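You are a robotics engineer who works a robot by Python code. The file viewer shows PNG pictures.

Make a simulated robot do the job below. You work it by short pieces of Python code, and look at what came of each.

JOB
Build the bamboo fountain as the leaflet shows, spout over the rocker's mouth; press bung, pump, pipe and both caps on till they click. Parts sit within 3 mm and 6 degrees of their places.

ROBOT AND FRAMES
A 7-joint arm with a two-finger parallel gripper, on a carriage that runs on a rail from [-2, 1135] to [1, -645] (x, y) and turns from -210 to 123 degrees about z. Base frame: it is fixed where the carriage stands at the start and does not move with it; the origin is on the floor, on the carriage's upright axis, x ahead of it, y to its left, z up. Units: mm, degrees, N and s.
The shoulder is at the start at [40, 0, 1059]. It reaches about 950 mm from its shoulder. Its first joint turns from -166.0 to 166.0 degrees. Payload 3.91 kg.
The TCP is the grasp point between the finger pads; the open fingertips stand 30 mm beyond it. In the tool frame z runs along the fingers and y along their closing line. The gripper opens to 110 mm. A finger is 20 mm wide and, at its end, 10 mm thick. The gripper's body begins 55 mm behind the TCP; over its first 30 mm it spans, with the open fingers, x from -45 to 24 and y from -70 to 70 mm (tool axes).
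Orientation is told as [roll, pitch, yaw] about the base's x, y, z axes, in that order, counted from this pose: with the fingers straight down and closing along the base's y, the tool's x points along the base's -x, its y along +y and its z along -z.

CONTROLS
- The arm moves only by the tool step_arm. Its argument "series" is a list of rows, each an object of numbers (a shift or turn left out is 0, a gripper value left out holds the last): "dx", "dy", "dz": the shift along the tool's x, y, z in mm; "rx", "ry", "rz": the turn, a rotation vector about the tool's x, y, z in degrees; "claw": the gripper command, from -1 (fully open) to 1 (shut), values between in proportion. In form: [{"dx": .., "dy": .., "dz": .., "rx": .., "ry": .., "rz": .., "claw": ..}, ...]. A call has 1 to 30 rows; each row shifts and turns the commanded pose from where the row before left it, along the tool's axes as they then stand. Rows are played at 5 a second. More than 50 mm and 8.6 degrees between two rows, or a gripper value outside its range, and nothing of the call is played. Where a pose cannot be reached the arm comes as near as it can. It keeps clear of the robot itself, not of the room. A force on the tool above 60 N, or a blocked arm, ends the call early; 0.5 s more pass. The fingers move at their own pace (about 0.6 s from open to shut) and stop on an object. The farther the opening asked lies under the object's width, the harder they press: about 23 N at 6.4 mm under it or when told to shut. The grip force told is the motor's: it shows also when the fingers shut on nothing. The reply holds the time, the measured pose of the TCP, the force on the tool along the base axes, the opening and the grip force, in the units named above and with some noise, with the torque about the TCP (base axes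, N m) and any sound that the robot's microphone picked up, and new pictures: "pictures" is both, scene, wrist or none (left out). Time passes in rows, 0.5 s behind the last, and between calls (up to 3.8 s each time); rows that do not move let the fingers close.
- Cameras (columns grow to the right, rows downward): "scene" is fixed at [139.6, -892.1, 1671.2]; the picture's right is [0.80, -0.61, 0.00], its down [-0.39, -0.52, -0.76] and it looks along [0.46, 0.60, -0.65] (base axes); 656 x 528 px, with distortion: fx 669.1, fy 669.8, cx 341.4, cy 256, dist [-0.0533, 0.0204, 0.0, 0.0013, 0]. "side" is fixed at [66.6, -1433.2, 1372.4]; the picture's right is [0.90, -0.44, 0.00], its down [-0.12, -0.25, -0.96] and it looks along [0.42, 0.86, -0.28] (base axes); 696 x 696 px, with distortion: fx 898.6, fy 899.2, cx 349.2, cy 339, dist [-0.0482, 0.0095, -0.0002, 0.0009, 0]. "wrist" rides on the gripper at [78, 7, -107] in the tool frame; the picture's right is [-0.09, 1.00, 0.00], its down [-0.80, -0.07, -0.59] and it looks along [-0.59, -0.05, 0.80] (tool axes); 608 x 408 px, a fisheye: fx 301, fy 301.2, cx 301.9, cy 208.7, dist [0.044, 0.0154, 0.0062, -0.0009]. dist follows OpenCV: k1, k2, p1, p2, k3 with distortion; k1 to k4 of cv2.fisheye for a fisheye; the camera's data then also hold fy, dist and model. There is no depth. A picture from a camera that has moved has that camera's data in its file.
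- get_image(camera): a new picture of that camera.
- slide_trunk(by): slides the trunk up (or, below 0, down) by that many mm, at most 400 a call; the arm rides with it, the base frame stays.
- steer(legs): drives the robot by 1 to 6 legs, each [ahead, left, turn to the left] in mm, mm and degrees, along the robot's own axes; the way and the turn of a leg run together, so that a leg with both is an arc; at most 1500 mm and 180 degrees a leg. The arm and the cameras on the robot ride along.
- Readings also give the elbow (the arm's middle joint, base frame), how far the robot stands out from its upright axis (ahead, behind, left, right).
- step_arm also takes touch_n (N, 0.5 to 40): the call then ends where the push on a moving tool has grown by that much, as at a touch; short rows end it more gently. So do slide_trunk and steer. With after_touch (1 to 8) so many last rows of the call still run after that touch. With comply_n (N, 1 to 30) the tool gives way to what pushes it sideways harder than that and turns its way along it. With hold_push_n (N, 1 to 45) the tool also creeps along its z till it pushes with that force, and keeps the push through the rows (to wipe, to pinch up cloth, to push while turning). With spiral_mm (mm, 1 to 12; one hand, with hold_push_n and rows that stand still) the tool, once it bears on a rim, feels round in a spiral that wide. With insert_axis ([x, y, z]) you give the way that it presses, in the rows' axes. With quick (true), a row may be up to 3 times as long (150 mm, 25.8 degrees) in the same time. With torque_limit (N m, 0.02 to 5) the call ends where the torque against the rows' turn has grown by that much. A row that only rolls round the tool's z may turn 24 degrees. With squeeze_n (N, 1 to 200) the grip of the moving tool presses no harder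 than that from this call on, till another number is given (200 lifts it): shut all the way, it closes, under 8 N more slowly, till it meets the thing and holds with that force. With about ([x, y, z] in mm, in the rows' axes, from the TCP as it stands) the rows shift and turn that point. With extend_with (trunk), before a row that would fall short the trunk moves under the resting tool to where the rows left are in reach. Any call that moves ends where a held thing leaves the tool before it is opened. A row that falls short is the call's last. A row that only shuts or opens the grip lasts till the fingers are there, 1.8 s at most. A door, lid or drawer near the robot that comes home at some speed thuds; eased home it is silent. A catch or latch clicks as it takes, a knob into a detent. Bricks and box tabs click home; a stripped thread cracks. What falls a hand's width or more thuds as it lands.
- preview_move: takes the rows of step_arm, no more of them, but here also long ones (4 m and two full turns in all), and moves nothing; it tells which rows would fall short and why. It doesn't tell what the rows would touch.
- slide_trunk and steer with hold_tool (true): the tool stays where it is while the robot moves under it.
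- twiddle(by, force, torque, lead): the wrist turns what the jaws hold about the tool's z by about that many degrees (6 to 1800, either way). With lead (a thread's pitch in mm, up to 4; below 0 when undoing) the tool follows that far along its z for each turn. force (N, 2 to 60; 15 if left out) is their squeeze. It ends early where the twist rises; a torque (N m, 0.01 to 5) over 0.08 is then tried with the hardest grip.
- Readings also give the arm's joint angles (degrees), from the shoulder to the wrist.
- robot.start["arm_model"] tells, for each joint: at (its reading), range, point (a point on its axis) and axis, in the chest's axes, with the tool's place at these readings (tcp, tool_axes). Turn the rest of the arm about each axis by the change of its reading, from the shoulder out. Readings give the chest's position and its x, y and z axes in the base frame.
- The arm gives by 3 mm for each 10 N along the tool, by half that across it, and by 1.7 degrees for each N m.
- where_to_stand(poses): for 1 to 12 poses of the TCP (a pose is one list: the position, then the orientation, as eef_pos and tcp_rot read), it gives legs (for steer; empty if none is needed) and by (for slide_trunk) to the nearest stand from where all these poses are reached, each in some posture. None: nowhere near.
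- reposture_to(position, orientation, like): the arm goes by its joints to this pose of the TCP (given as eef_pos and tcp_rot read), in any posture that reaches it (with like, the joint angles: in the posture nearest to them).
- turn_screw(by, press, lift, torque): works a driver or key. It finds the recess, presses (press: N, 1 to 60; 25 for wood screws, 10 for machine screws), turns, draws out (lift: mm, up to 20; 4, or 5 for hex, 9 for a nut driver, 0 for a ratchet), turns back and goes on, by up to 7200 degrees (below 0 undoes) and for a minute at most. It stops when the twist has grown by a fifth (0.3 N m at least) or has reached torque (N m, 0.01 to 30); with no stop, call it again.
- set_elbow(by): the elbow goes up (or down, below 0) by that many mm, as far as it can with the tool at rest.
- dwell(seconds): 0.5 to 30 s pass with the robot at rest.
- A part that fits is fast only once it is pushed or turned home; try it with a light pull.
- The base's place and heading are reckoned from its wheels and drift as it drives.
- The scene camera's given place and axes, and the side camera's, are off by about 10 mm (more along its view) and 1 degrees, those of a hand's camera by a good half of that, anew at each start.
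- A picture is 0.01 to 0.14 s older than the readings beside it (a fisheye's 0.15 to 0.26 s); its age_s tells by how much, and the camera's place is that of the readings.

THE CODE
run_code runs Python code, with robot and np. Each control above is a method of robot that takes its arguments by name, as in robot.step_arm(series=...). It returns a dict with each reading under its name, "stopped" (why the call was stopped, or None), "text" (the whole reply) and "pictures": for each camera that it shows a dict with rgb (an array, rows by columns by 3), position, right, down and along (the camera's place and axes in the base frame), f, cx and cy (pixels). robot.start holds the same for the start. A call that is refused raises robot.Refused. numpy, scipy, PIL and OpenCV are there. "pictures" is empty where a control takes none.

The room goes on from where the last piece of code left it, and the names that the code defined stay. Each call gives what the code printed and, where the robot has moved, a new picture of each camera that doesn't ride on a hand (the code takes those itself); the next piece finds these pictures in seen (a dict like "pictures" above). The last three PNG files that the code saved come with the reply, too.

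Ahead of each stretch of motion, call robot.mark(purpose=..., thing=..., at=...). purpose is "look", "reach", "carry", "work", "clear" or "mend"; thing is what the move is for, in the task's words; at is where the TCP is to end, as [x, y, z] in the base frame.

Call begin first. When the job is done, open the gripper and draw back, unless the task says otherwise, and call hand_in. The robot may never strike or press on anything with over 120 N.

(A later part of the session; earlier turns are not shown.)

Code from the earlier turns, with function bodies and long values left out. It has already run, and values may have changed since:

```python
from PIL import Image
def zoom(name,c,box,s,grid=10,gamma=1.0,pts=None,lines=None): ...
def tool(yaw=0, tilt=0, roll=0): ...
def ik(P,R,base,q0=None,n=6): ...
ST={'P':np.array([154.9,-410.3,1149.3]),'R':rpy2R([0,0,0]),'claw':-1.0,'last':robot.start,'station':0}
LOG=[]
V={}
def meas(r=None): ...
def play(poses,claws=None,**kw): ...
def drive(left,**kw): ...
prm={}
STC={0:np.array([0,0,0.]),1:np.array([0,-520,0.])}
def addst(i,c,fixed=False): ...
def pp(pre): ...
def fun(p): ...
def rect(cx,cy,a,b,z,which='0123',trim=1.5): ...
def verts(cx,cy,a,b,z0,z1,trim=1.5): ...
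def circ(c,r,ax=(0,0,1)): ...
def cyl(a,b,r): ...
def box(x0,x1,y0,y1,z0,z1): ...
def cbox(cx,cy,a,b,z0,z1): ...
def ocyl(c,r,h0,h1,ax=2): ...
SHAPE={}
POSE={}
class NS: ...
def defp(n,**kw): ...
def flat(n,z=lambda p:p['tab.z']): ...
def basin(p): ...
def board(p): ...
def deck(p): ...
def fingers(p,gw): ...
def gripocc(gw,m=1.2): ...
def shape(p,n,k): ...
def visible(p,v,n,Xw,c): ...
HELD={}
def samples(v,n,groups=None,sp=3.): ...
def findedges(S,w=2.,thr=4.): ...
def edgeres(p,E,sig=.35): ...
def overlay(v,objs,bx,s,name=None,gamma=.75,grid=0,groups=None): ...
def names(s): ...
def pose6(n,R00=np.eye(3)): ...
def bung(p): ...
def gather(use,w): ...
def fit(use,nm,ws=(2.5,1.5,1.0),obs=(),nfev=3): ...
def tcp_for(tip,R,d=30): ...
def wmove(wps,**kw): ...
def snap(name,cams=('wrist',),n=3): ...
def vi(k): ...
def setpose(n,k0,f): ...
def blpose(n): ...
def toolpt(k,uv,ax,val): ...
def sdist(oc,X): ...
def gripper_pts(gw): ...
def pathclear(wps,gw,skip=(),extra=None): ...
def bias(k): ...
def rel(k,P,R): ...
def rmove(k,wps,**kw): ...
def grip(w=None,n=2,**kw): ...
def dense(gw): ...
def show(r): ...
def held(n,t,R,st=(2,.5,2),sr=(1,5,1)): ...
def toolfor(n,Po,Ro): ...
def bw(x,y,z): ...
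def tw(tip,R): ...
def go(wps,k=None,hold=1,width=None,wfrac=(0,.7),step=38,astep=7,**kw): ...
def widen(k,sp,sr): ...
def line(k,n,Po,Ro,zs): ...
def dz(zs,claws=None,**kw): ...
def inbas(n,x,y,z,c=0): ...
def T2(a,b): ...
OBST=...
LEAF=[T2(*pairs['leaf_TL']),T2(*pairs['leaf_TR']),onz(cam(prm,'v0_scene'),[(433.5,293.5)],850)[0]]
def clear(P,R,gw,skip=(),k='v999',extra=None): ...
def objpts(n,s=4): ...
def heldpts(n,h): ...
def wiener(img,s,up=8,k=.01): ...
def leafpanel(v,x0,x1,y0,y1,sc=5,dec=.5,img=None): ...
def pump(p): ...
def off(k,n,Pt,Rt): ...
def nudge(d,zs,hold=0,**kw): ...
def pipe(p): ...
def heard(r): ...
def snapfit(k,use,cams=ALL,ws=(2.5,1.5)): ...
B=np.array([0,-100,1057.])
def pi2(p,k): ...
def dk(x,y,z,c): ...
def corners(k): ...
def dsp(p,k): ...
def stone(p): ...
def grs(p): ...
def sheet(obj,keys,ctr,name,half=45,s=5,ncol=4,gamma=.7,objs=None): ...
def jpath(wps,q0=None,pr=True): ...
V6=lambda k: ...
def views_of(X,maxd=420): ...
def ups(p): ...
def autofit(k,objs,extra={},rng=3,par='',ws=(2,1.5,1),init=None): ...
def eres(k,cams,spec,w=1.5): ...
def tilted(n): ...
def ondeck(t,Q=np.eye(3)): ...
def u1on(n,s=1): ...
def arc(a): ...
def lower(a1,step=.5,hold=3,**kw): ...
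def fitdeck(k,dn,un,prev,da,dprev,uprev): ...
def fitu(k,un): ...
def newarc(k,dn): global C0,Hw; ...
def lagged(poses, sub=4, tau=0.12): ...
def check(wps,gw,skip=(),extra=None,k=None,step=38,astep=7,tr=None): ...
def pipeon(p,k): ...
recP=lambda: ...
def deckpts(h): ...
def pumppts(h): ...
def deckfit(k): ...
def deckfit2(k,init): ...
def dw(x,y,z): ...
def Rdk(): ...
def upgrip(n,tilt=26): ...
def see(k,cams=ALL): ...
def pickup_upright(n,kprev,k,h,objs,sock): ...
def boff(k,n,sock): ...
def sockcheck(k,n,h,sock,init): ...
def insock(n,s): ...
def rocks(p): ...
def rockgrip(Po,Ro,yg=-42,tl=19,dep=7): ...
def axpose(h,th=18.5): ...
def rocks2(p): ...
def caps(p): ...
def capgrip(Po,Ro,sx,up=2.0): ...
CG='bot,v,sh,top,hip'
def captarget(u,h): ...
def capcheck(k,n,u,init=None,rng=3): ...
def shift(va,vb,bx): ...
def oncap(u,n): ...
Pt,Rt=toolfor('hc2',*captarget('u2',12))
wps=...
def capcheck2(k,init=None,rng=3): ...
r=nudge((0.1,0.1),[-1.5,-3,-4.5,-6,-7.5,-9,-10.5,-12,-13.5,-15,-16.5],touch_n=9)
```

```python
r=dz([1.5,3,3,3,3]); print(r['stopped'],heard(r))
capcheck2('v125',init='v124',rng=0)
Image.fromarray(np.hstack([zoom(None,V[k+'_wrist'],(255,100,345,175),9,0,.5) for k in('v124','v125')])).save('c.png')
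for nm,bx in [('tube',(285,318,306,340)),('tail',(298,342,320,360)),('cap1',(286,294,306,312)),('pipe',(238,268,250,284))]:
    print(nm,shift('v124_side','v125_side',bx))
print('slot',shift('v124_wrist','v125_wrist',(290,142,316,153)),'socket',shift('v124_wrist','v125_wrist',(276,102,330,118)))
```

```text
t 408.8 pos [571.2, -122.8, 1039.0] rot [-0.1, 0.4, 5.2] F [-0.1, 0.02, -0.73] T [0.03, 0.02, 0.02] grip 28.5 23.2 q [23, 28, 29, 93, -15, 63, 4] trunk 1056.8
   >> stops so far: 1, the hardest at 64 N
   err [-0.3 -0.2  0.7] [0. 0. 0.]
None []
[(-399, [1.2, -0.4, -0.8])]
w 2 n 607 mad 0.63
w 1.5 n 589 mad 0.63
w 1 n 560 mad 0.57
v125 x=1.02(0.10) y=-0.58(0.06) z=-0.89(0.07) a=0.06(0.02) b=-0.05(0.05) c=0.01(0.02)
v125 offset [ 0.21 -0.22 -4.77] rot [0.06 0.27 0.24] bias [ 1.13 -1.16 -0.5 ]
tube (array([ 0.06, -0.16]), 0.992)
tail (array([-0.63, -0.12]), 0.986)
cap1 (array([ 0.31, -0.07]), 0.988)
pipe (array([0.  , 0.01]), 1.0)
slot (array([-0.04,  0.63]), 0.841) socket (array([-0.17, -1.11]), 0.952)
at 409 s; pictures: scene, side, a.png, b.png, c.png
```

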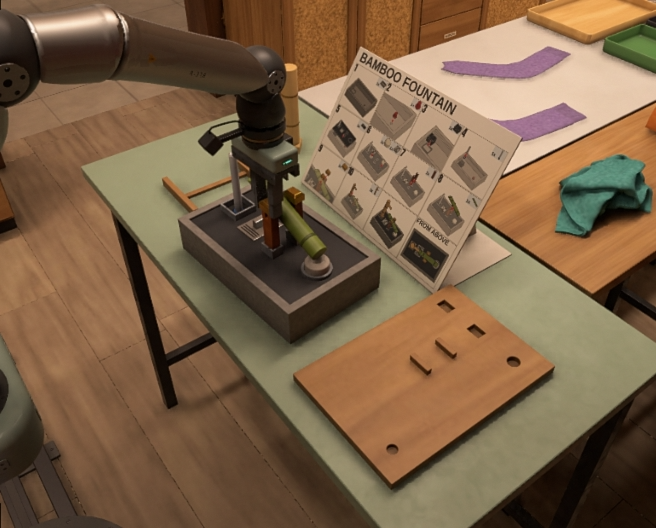

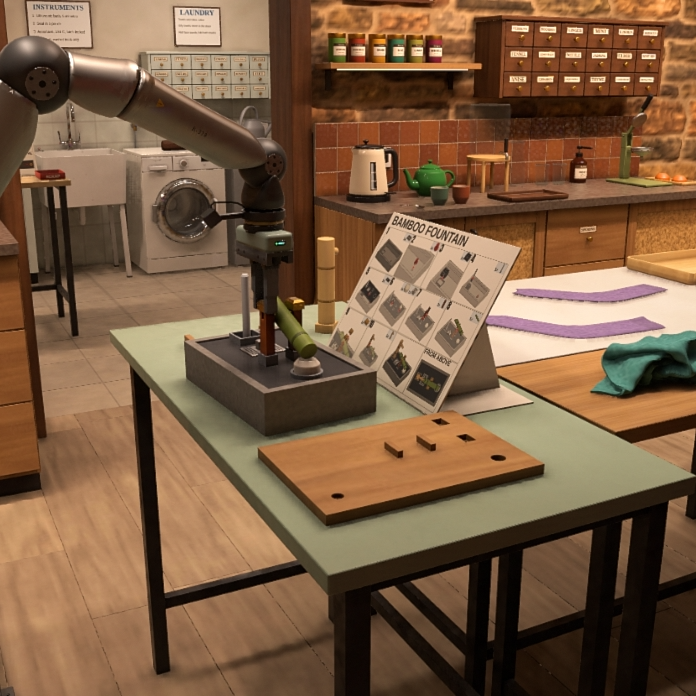

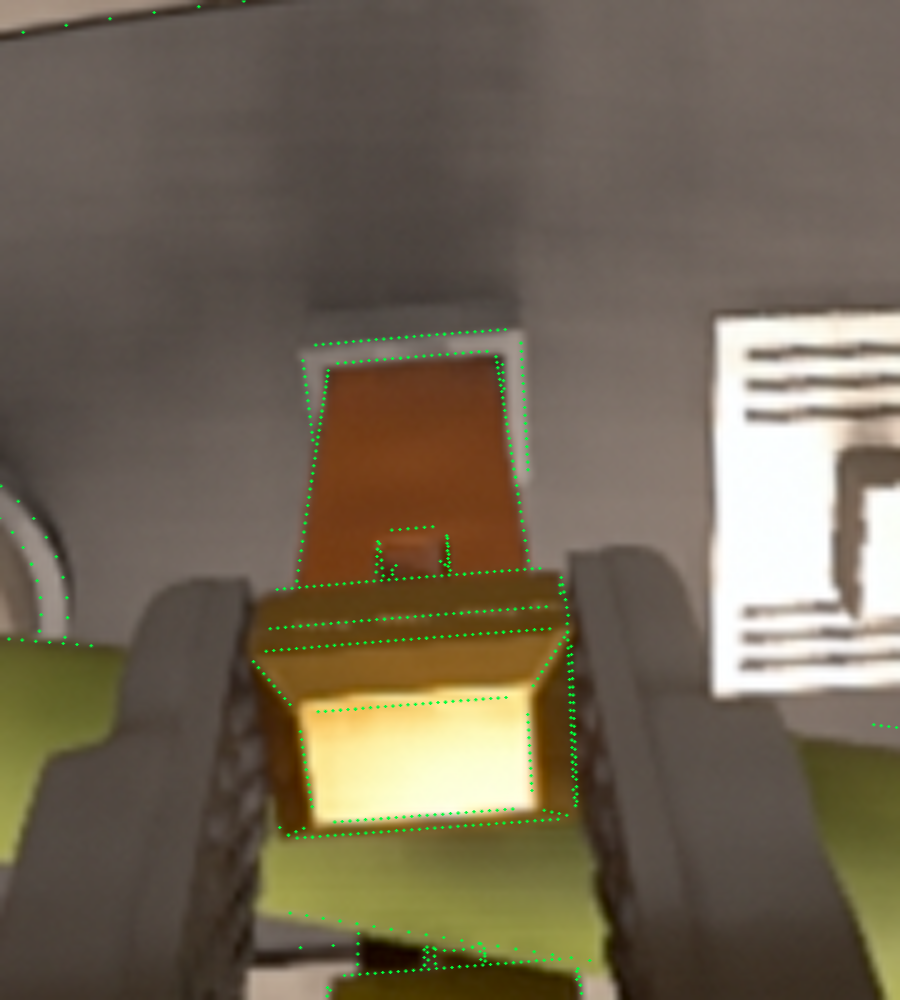

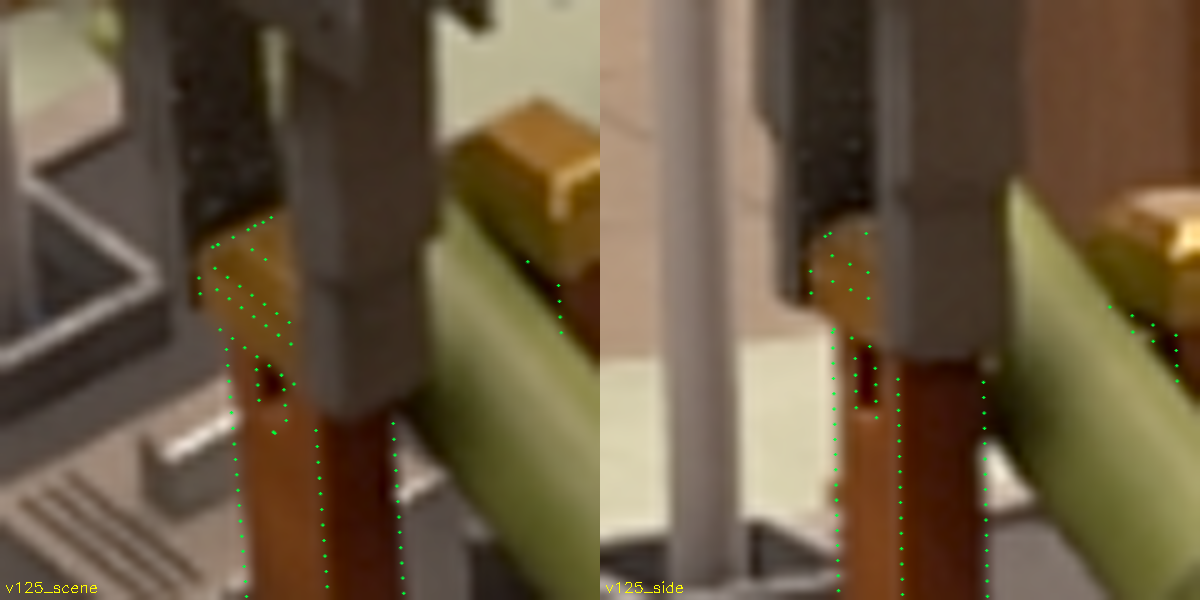

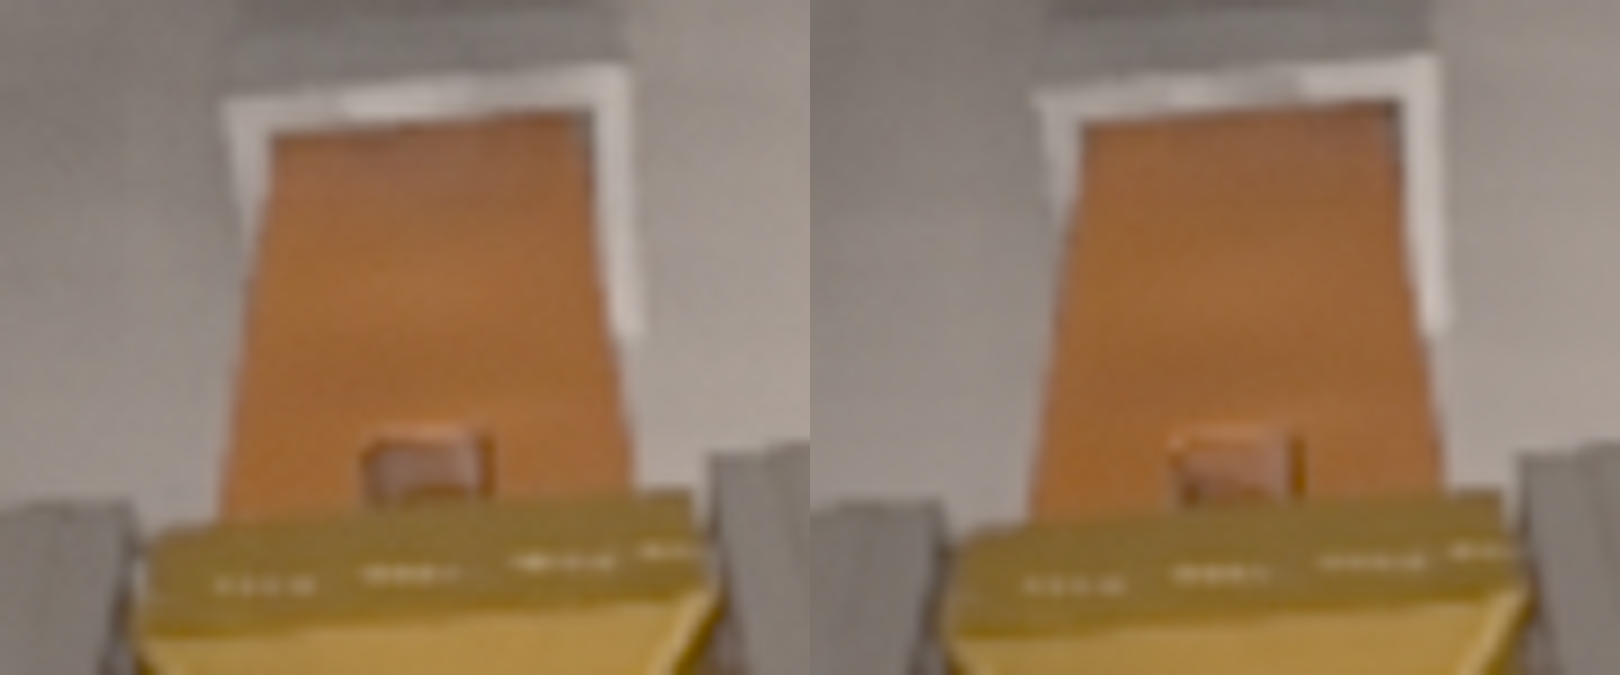

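```python
r=dz([-2,-3.8,-5]); print(heard(r))
defp('k2',x=(0,.3),y=(0,.3),z=(-7.3,.7),a=(0,.5),b=(0,.5),c=(0,.7)); setpose('cap2',126,oncap('u2','k2'))
robot.mark(purpose='clear',thing='second cap',at=(Pt+[0,0,30]).round().tolist())
r=grip(43,2); print(heard(r))
P0=ST['P'].copy(); Rr=ST['R']
r=play([(P0+np.array([0,0,z]),Rr) for z in (8,22,38,52)],touch_n=4); print(r['stopped'],heard(r))
see('v126'); widen('v126',2,.12)
autofit('v126','u2 deck gr:ft,ht',init='v122')
fit({'v126_wrist':'rock u1 u2 deck gr:ft,ht cap1:'+CG+' cap2:'+CG,'v126_scene':'rock u1 u2 cap1:'+CG+' cap2:'+CG,'v126_side':'rock u1 u2 cap1:'+CG+' cap2:'+CG},V6('v126')+' k1 k2 u1s.a u1s.b u2s.a u2s.b rk1',ws=(2,1.5,1)); pp('v126 k1 k2 u1s u2s rk1')
overlay('v126_wrist',['rock','u1','u2','cap1','cap2','deck','pipe'],(150,10,560,270),3,'a.png')
sheet('cap1',['v126_scene','v126_side'],dw(0,-25,85),'b.png',half=40,s=8,ncol=2,objs=['cap1','cap2','u1','u2','rock'])
vp=views_of(np.array([841,222,960.]),700); print(vp)
```

```text
t 409.6 pos [571.3, -123.4, 1036.3] rot [0.0, 0.3, 5.3] F [-0.5, 1.3, 4.8] T [0.03, 0.01, 0.01] grip 28.5 22.9 q [23, 28, 28, 93, -15, 62, 4] trunk 1056.9
   >> stops so far: 1, the hardest at 64 N
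   err [-0.2 -0.8  3. ] [ 0.11 -0.09  0.1 ]
[]
t 410.8 pos [571.3, -123.3, 1036.4] rot [0.0, 0.4, 5.3] F [-0.25, -0.14, -0.16] T [0.01, -0.01, -0.03] grip 43.4 0.2 q [23, 28, 28, 93, -15, 62, 4] trunk 1056.8
   >> stops so far: 1, the hardest at 64 N
   err [-0.2 -0.7  3.1] [0.1  0.01 0.1 ]
[]
t 413.3 pos [572.0, -122.4, 1084.5] rot [0.0, 0.4, 5.3] F [0.1, -0.1, 0.0] T [-0.02, 0.02, 0.0] grip 43.4 0.0 q [23, 26, 29, 89, -13, 69, 3] trunk 1056.8
   >> stops so far: 1, the hardest at 64 N
   err [ 0.5  0.2 -0.8] [0.1  0.01 0.1 ]
None []
[(-299, [-0.1, -1.0, -1.5]), (-294, [-0.1, -1.1, -1.4]), (-277, [0.1, -0.6, -2.2]), (-192, [3.0, -0.7, -1.5]), (-110, [3.6, -3.3, -2.9])]
w 2 n 399 mad 0.48
w 1.5 n 398 mad 0.47
w 1 n 385 mad 0.46
v126 x=-0.87(0.20) y=-1.09(0.13) z=-1.72(0.12) a=-0.01(0.04) b=-0.22(0.07) c=-0.16(0.03)
w 2 n 1062 mad 0.5
w 1.5 n 1068 mad 0.5
w 1 n 1039 mad 0.48
v126 x=-0.49(0.15) y=-0.90(0.15) z=-1.22(0.09) a=-0.10(0.04) b=-0.06(0.05) c=-0.15(0.03)
k1 x=0.05(0.21) y=-0.04(0.18) z=-7.29(0.15) a=0.08(0.36) b=-0.63(0.40) c=0.40(0.32)
k2 x=-0.28(0.16) y=-0.04(0.13) z=-7.06(0.14) a=-0.29(0.35) b=0.34(0.37) c=-0.61(0.27)
u1s x=-0.25 y=-0.15 z=2.10 a=-0.48(0.12) b=-0.25(0.13) c=-0.24
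u2s x=-0.17 y=-0.09 z=2.09 a=-0.03(0.10) b=0.51(0.09) c=0.28
rk1 x=600.21(0.09) y=-119.74(0.10) z=992.85(0.12) a=2.06(0.11) b=-0.14(0.49) c=0.32(0.07)
[('v2_wrist', [524.0, 259.0], 512), ('v12_wrist', [439.0, 129.0], 666), ('v22_wrist', [431.0, 255.0], 444), ('v23_wrist', [433.0, 263.0], 442), ('v29_wrist', [449.0, 265.0], 440), ('v32_wrist', [451.0, 261.0], 439), ('v57_wrist', [536.0, 231.0], 491), ('v58_wrist', [538.0, 236.0], 489), ('v59_wrist', [541.0, 248.0], 486), ('v60_wrist', [549.0, 187.0], 561), ('v61_wrist', [545.0, 189.0], 553), ('v62_wrist', [543.0, 194.0], 543), ('v63_wrist', [540.0, 199.0], 534), ('v64_wrist', [539.0, 203.0], 526), ('v65_wrist', [539.0, 206.0], 524), ('v66_wrist', [536.0, 207.0], 516), ('v67_wrist', [532.0, 209.0], 502), ('v68_wrist', [525.0, 191.0], 510), ('v79_wrist', [450.0, 257.0], 437), ('v80_wrist', [460.0, 258.0], 433), ('v81_wrist', [462.0, 263.0], 431), ('v85_wrist', [450.0, 261.0], 438), ('v98_wrist', [535.0, 232.0], 490), ('v99_wrist', [537.0, 237.0], 488), ('v100_wrist', [541.0, 248.0], 485), ('v103_wrist', [515.0, 247.0], 529), ('v104_wrist', [518.0, 248.0], 528), ('v105_wrist', [521.0, 260.0], 524), ('v106_wrist', [504.0, 234.0], 556)]
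at 413 s; pictures: scene, side, a.png, b.png
```

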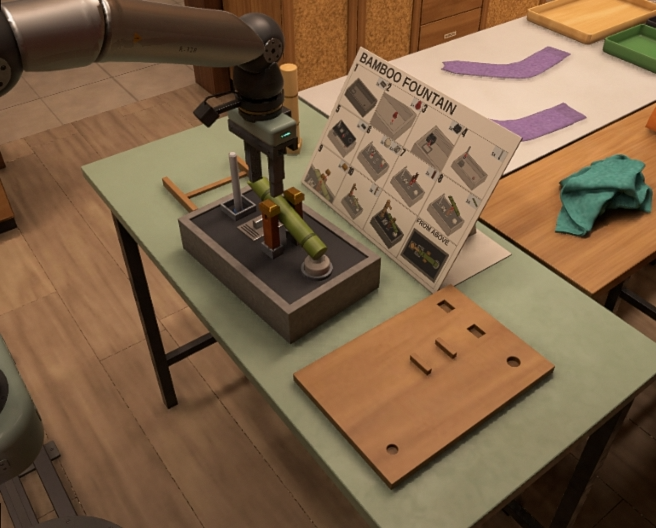

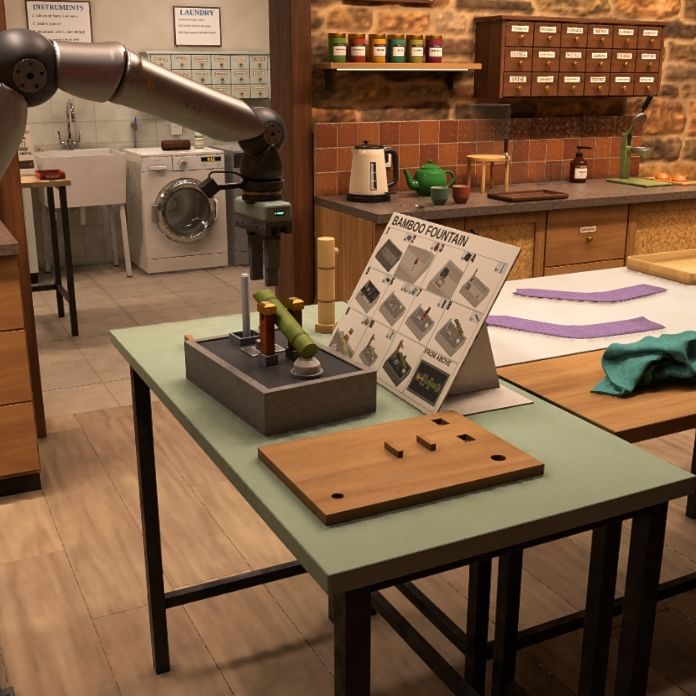

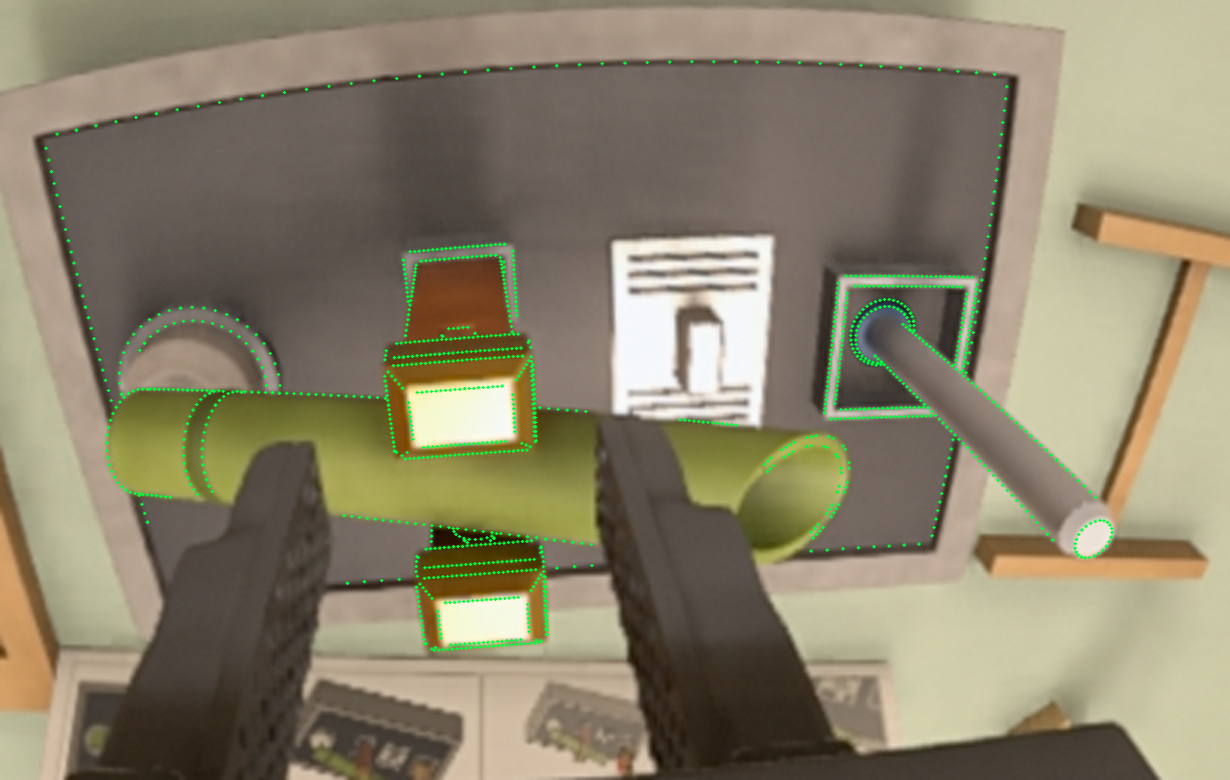

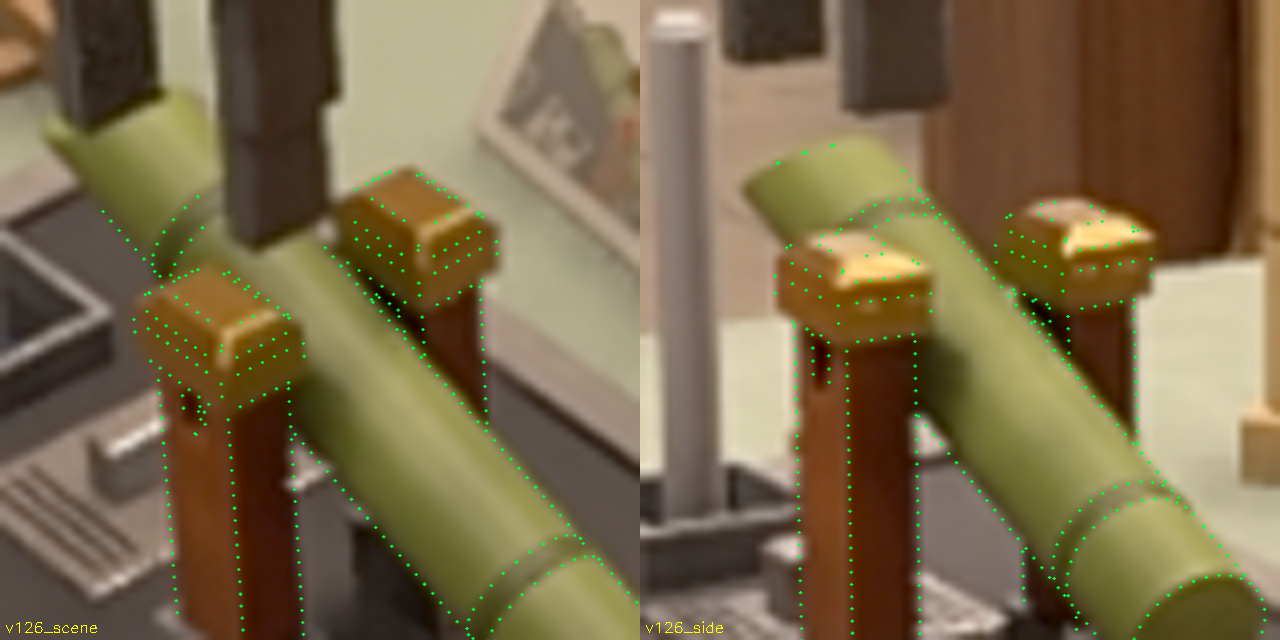

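```python
sheet(None,['v2_wrist','v12_wrist','v22_wrist','v60_wrist','v68_wrist','v106_wrist','v113_scene','v113_side'],[841,222,960.],'a.png',half=80,s=3,ncol=4,gamma=.8)
vt=views_of(np.array([850,235,1030.]),900); print(vt)
print(LEAF,OBST)
```

```text
[('v12_wrist', [438.0, 158.0], 699), ('v49_wrist', [557.0, 247.0], 844), ('v50_wrist', [565.0, 260.0], 826), ('v60_wrist', [567.0, 228.0], 560), ('v61_wrist', [564.0, 230.0], 552), ('v62_wrist', [561.0, 236.0], 542), ('v63_wrist', [559.0, 242.0], 534), ('v64_wrist', [557.0, 247.0], 527), ('v65_wrist', [557.0, 249.0], 525), ('v66_wrist', [555.0, 252.0], 517), ('v67_wrist', [553.0, 253.0], 507), ('v68_wrist', [547.0, 234.0], 511)]
[array([ 930.7,   95.3, 1114.3]), array([ 923.5, -324. , 1115. ]), array([ 777.13, -314.26,  850.  ])] {'post': ('box', array([820., 195., 849.]), array([ 920.,  260., 1050.]))}
at 413 s; pictures: a.png
```

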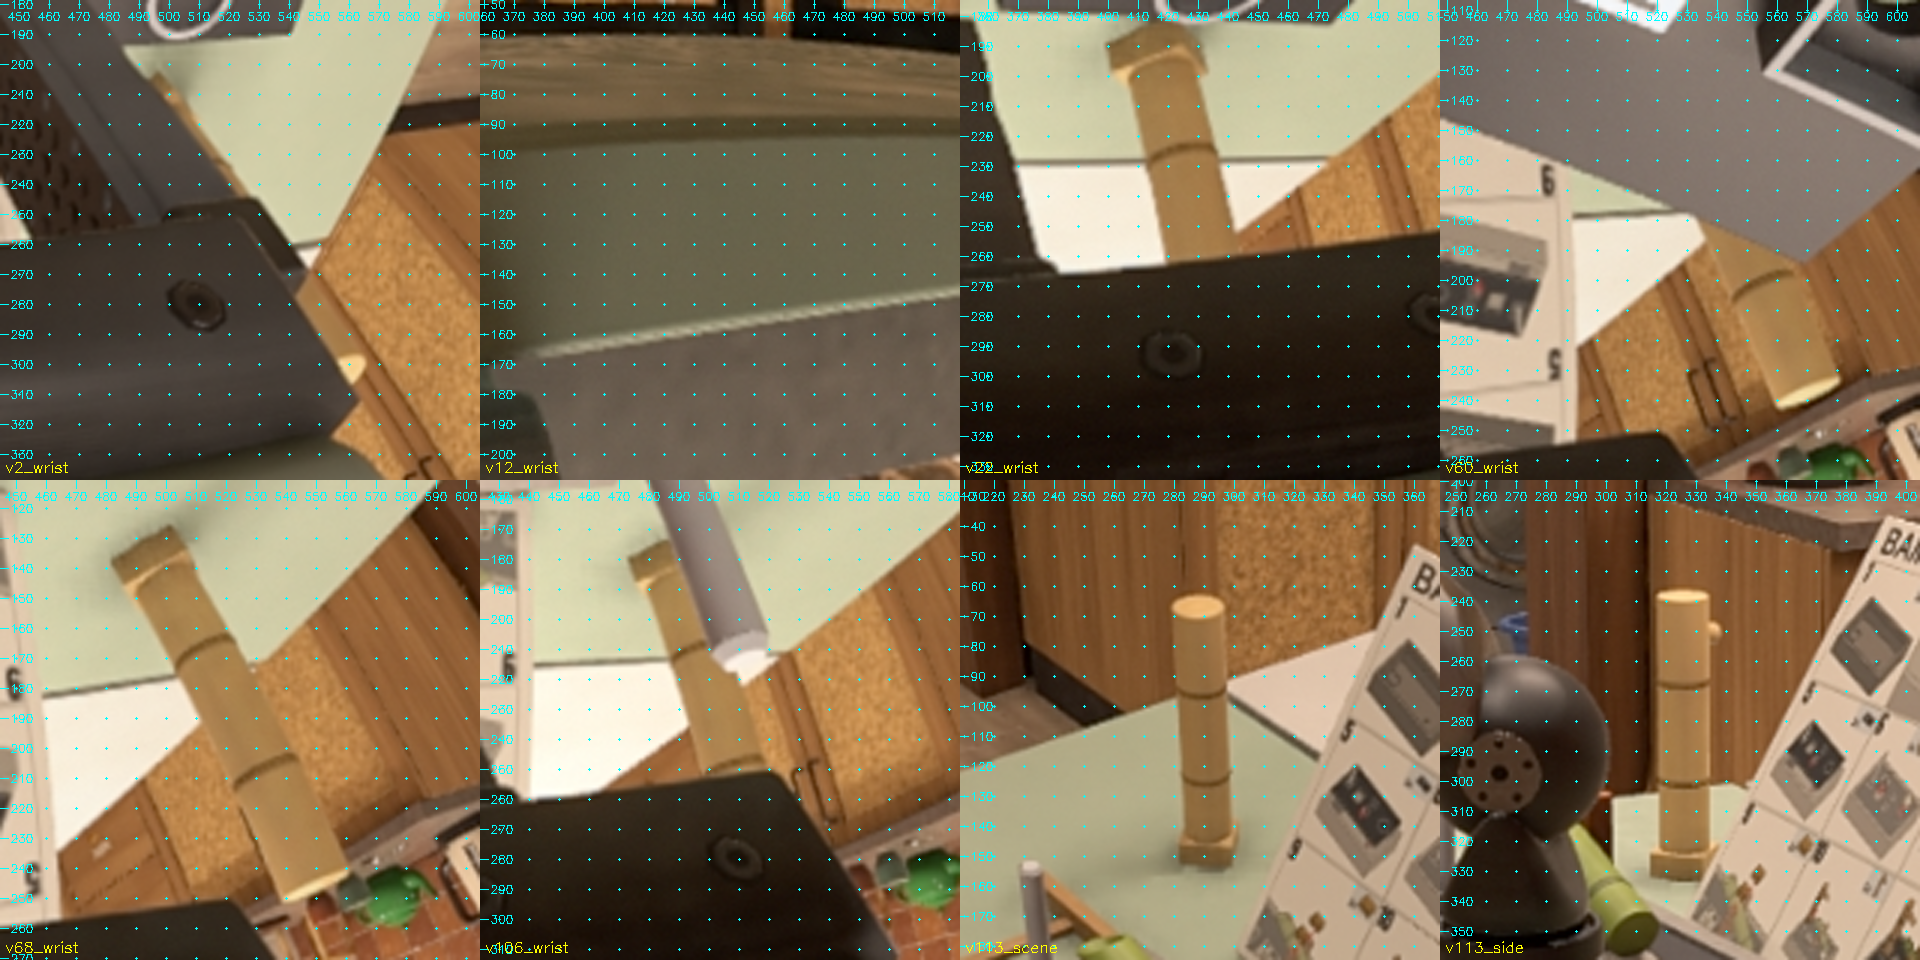

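```python
def posts(p):
    o=NS(p,'po'); C={}
    C['fb']=rect(0,0,o.a,o.a,0); C['fv']=verts(0,0,o.a,o.a,0,o.fh,trim=1); C['ft']=rect(0,0,o.a,o.a,o.fh)
    C['tube']=cyl((0,0,o.fh+2),(0,0,o.n1-3),o.r)+cyl((0,0,o.n1+3),(0,0,o.n2-3),o.r)+cyl((0,0,o.n2+3),(0,0,o.h),o.r)
    C['top']=[circ((0,0,o.h),o.r)]; C['ring']=[circ((0,0,z+s*o.nw),o.r+.1) for z in(o.n1,o.n2) for s in(-1,1)]
    a=np.array([0,-o.r,o.sz]); b=np.array([0,-o.sl,o.sz-o.sdz]); u=(b-a)/np.linalg.norm(b-a)
    C['sp']=cyl(a,b,o.sr); C['se']=[circ(b,o.sr,u)]
    return C,[cbox(0,0,o.a,o.a,0,o.fh),ocyl((0,0,0),o.r,0,o.h),box(-o.sr,o.sr,-o.sl,-o.r,o.sz-o.sdz-o.sr,o.sz+o.sr)]
defp('po',a=(19.8,1),fh=(16,3),r=(17.5,2),h=(200,4),n1=(66,5),n2=(136,5),nw=(1.5,.5),sz=(170,8),sl=(65,10),sdz=(8,8),sr=(6,1.5))
defp('p0',x=(841,5),y=(222,5),c=(145,8))
SHAPE['post']=posts; POSE['post']=flat('p0'); OBST.pop('post',None)
KP=['v22_wrist','v60_wrist','v68_wrist','v106_wrist','v79_wrist','v113_scene','v113_side']
PG='fb,fv,ft,tube,top'
fit({k:'post:'+PG for k in KP},'p0 po.r po.h po.fh',ws=(4,3,2)); pp('p0 po')
sheet('post',KP,[841,222,950.],'a.png',half=70,s=3,ncol=4,gamma=.8)
Image.fromarray(np.hstack([overlay('v113_side',['post'],(300,225,360,345),8),overlay('v113_scene',['post'],(260,50,320,170),8),overlay('v22_wrist',['post'],(385,170,465,290),8)])).save('b.png')
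```

```text
w 4 n 374 mad 0.74
w 3 n 372 mad 0.72
w 2 n 366 mad 0.69
p0 x=842.57(0.12) y=222.73(0.12) c=138.53(0.41)
po a=19.80 fh=17.89(0.14) r=17.92(0.05) h=198.46(0.22) n1=66.00 n2=136.00 nw=1.50 sz=170.00 sl=65.00 sdz=8.00 sr=6.00
at 413 s; pictures: a.png, b.png
```

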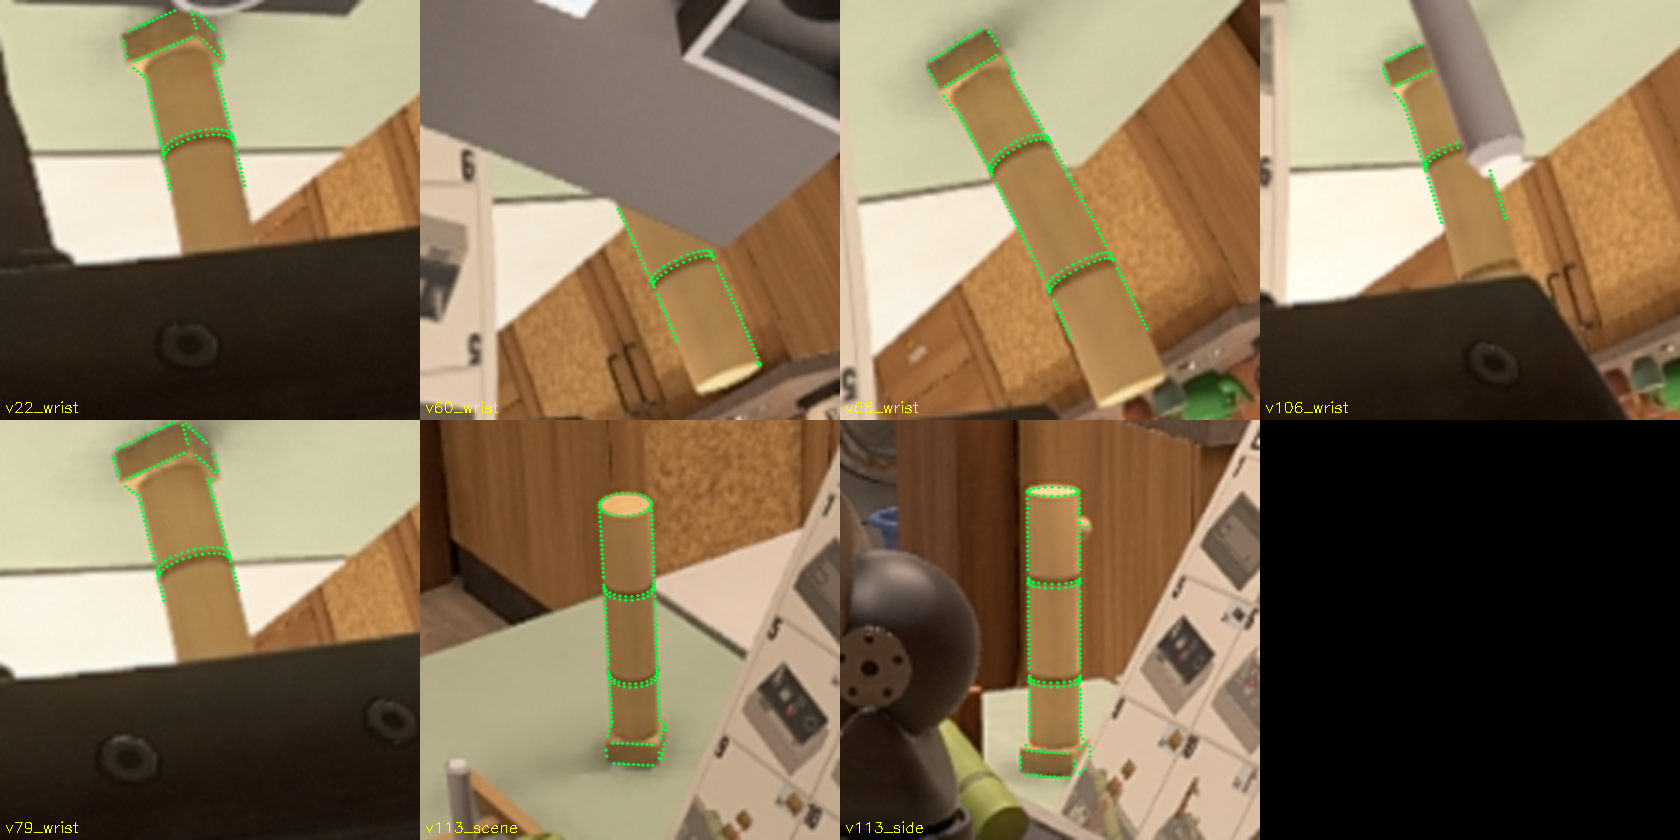

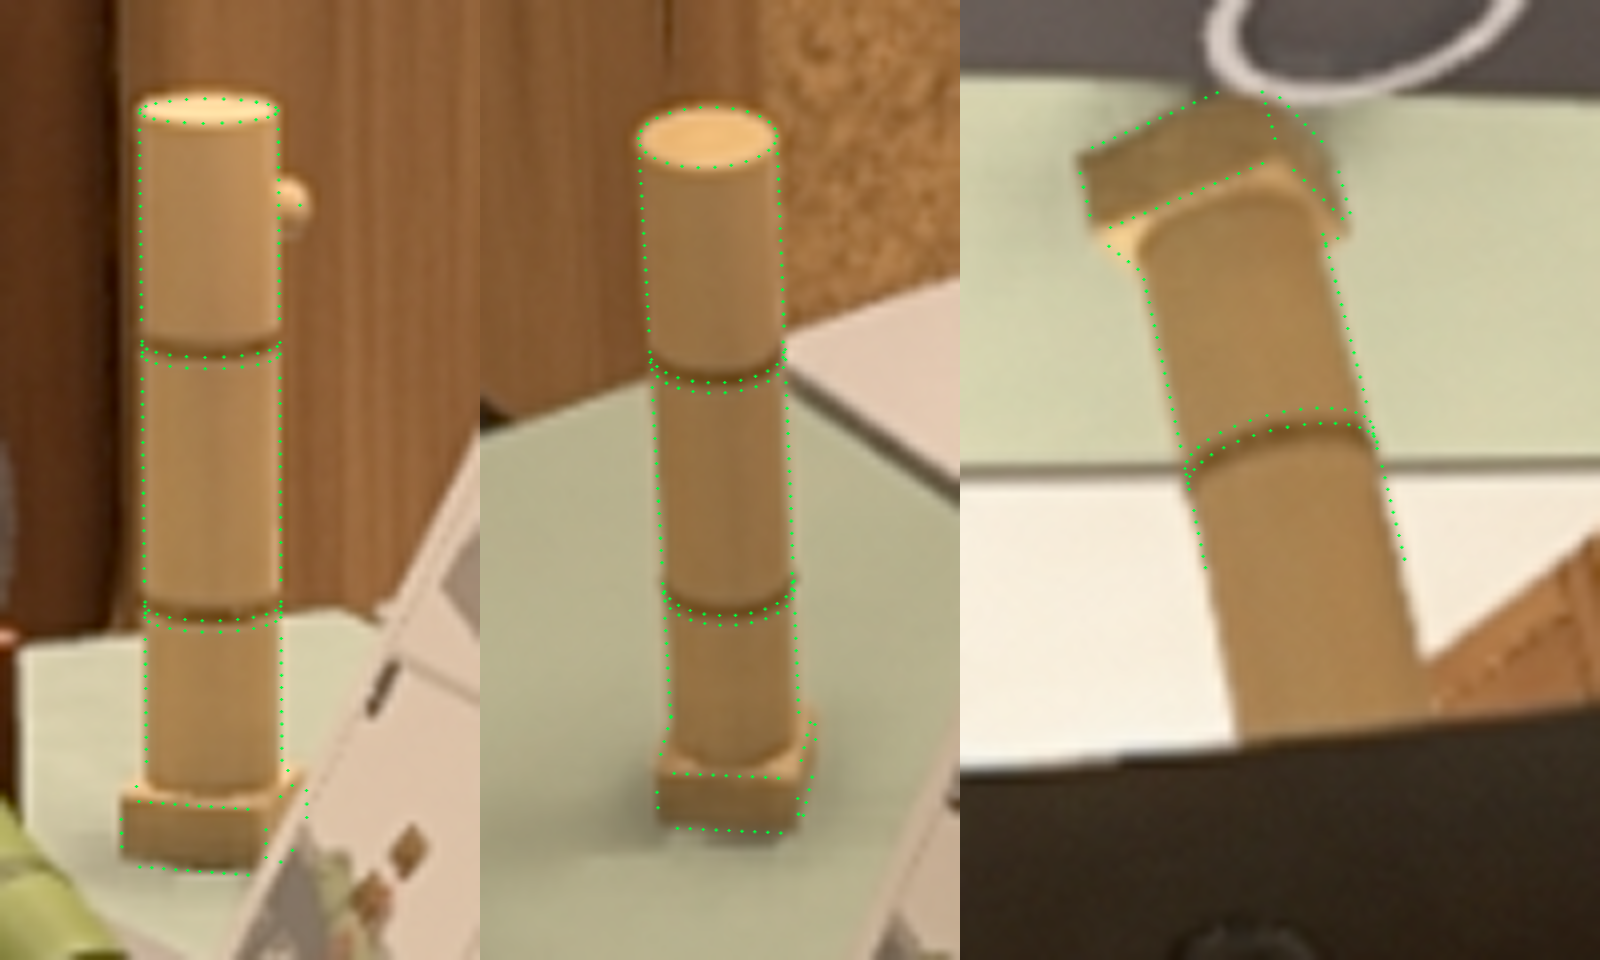

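```python
am=robot.start['arm_model']; print(am)
print(ST['last']['robot x, y, heading'],ST['last']['stands out'],B,ST['station']); pp('st2')
```

```text
{'at': [51.28, 5.75, -24.89, 103.37, 2.55, 71.42, -76.87], 'range': [[-164.0, 164.0], [-84.0, 118.0], [-147.0, 147.0], [2.0, 147.0], [-164.0, 164.0], [-115.0, 115.0], [-172.0, 172.0]], 'point': [[40.0, 0.0, -160.0], [40.0, 0.0, 0.0], [47.1, -8.9, 113.4], [72.8, -66.3, 374.6], [101.9, -184.0, 373.7], [154.6, -410.0, 295.7], [154.6, -410.0, 225.7]], 'axis': [[0.0, 0.0, -1.0], [0.7802, 0.6255, 0.0], [0.0627, -0.0782, 0.995], [0.9697, 0.2407, -0.0422], [0.2152, -0.9231, -0.3186], [0.9739, 0.2271, 0.0], [0.0, 0.0, -1.0]], 'slides': [False, False, False, False, False, False, False], 'tcp': [154.6, -410.0, 90.7], 'tool_axes': [[-1.0, 0.0001, 0.0], [0.0001, 1.0, 0.0], [0.0, 0.0, -1.0]]}
[3.0, -101.3, 0.1] [617.0, 209.0, 1449.0, 752.0] [   0. -100. 1057.] 2
st2 x=-0.50 y=1.03 c=0.02 z=0.11
at 413 s; pictures: none, as the robot has not moved
```

```python
print(STC)
prm['po.n1']=69; prm['po.n2']=139
fit({k:'post:'+PG+',ring' for k in KP},'p0 po.r po.h po.fh po.n1 po.n2 po.a',ws=(2,1.5,1)); pp('p0 po')
def postgrip(Po,Ro,dpsi,th,zc=142,zt=12):
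    # dpsi: tool yaw in the post's frame; the post's axis crosses the finger's middle at height zc, tool z = zt
    Rt=Ro@tool(dpsi,th); return Po+Ro@np.array([0,0,zc])-Rt[:,2]*zt,Rt
Po,Ro=POSE['post'](prm,'v999'); Pd=dw(0,prm['deck.py'],0); Rd=Rdk()
q0=[0,70,0,30,0,60,0]
for yb in (140,220):
  for psi in (5,18):
    for th in (18,22,26):
        Bb=np.array([0,yb,1140.]); dp=psi-prm['p0.c']
        a=ik(*postgrip(Po,Ro,dp,th),Bb,q0,n=2); a2=ik(*postgrip(Po+[-5,0,25],Ro,dp,th),Bb,q0,n=2)
        b=ik(*postgrip(Pd+[0,0,140],Rd,dp,th),Bb,[10,40,0,50,20,100,120],n=2); c_=ik(*postgrip(Pd,Rd,dp,th),Bb,b[1],n=2)
        print(yb,psi,th,a[0],a[1],a2[0],a2[1][3],'|',b[0],b[1],c_[0],c_[1])
```

```text
{0: array([0., 0., 0.]), 1: array([   0., -520.,    0.]), 2: array([   0., -100.,    0.])}
w 2 n 525 mad 0.82
w 1.5 n 523 mad 0.8
w 1 n 505 mad 0.81
p0 x=842.40(0.12) y=222.55(0.12) c=138.68(0.44)
po a=19.55(0.10) fh=17.89(0.14) r=17.92(0.05) h=198.53(0.22) n1=68.80(0.12) n2=138.98(0.14) nw=1.50 sz=170.00 sl=65.00 sdz=8.00 sr=6.00
140 5 18 0.0 [-6. 76.  0. 20. -1. 66.  1.] 0.0 24.0 | 0.0 [  1.  32.  -9.  70. -11.  87. 120.] 0.0 [  1.  38.  -9.  82. -11.  69. 124.]
140 5 22 0.0 [-6. 68.  0. 36. -1. 54.  1.] 0.0 38.0 | 0.0 [ -0.  34. -10.  68. -13.  89. 121.] 0.0 [ -0.  40. -10.  81. -13.  72. 126.]
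140 5 26 0.0 [-6. 64.  0. 45. -1. 45.  1.] 0.0 46.0 | 0.0 [ -2.  35. -11.  67. -16.  92. 121.] 0.0 [ -2.  42. -11.  79. -15.  75. 127.]
140 18 18 0.0 [ -4.  78.   3.  15.   1.  69. -14.] 0.0 22.0 | 0.0 [  2.  30.  -7.  74. -14.  82. 110.] 0.0 [  2.  36.  -7.  86. -14.  64. 115.]
140 18 22 0.0 [ -3.  69.   6.  34.  -0.  55. -14.] 0.0 36.0 | 0.0 [  0.  31.  -8.  73. -17.  84. 111.] 0.0 [ -0.  37.  -8.  85. -17.  66. 117.]
140 18 26 0.0 [ -2.  65.   7.  43.  -0.  46. -15.] 0.0 45.0 | 0.0 [ -1.  32.  -9.  72. -20.  85. 113.] 0.0 [ -2.  39.  -9.  84. -20.  68. 120.]
220 5 18 0.0 [ 1. 73.  1. 26.  0. 63. -5.] 0.0 29.0 | 0.0 [  8.  35. -12.  65. -10.  87. 112.] 0.0 [  7.  41. -12.  78. -10.  68. 116.]
220 5 22 0.0 [ 1. 67.  2. 39.  0. 52. -6.] 0.0 40.0 | 0.0 [  6.  36. -13.  64. -13.  88. 113.] 0.0 [  6.  42. -13.  77. -13.  71. 118.]
220 5 26 0.0 [ 2. 63.  3. 47.  0. 44. -6.] 0.0 48.0 | 0.0 [  5.  38. -14.  63. -15.  90. 113.] 0.0 [  4.  44. -14.  76. -15.  73. 119.]
220 18 18 0.0 [  2.  75.   5.  21.   1.  67. -20.] 0.0 25.0 | 0.0 [  9.  32.  -9.  70. -13.  81. 101.] 0.0 [  8.  39.  -9.  82. -13.  63. 106.]
220 18 22 0.0 [  4.  69.   7.  36.   1.  55. -21.] 0.0 38.0 | 0.0 [  5.  33. -12.  69. -15.  82. 102.] 0.0 [  5.  40. -12.  82. -15.  64. 108.]
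220 18 26 0.0 [  6.  65.  10.  44.   1.  47. -22.] 0.0 46.0 | 0.0 [  5.  34. -11.  69. -19.  83. 104.] 0.0 [  4.  40. -11.  81. -20.  66. 111.]
at 413 s; pictures: none, as the robot has not moved
```

```python
PSI=15; TH=21; ZC=160
Po,Ro=POSE['post'](prm,'v999'); Pg,Rg=postgrip(Po,Ro,PSI-prm['p0.c'],TH,zc=ZC); print(Pg,clear(Pg,Rg,58,skip=('rec',)))
print(ik(Pg,Rg,np.array([0,160,1135.]),q0,n=2))
robot.mark(purpose='reach',thing='post',at=Pg.round().tolist())
r=robot.slide_trunk(by=80); ST['last']=r; LOG.append(r); show(r); ST['P'],ST['R']=meas(r)
assert not r['stopped']
r=drive(260); addst(3,[0,160,0]); B=np.array([0,160,r['chest position'][2]]); print(B,r['stopped'])
see('v127')
fit({'v127_wrist':'deck bas rock:tube,mo pipe','v127_scene':'fin','v127_side':'fin'},'st3.x st3.y',ws=(5,3,2,1.5)); pp('st3')
overlay('v127_wrist',['rock','deck','pipe','post','bas'],(0,0,608,300),2.5,'a.png');
```

```text
[ 838.25  221.44 1020.9 ] {'post': 11.7}
(np.float64(0.0), array([ -2.,  69.,   4.,  32.,   0.,  59., -12.]))
t 414.9 pos [571.5, -124.6, 1164.4] rot [0.0, 0.4, 5.3] F [-0.1, -0.6, -0.5] T [-0.06, 0.0, 0.0] grip 43.4 0.1 q [23, 26, 29, 89, -13, 69, 3] trunk 1136.8
   >> stops so far: 1, the hardest at 64 N
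t 417.0 pos [571.2, 134.2, 1163.7] rot [-0.1, 0.4, 5.1] F [-0.2, 0.2, -1.2] T [0.04, 0.02, -0.01] grip 43.4 0.1 q [23, 26, 29, 89, -13, 69, 3] trunk 1137.0
   >> stops so far: 1, the hardest at 64 N
[0.1, 157.4, -0.0] [1.2, 154.5, 1137.0] [[1.0, -0.0029, -0.0003], [0.0029, 1.0, 0.0], [0.0003, 0.0, 1.0]]
[   0.  160. 1137.] None
w 5 n 695 mad 0.62
w 3 n 693 mad 0.59
w 2 n 685 mad 0.55
w 1.5 n 680 mad 0.55
st3 x=0.14(0.04) y=-1.32(0.05) c=0.00 z=0.00
at 417 s; pictures: scene, side, a.png
```

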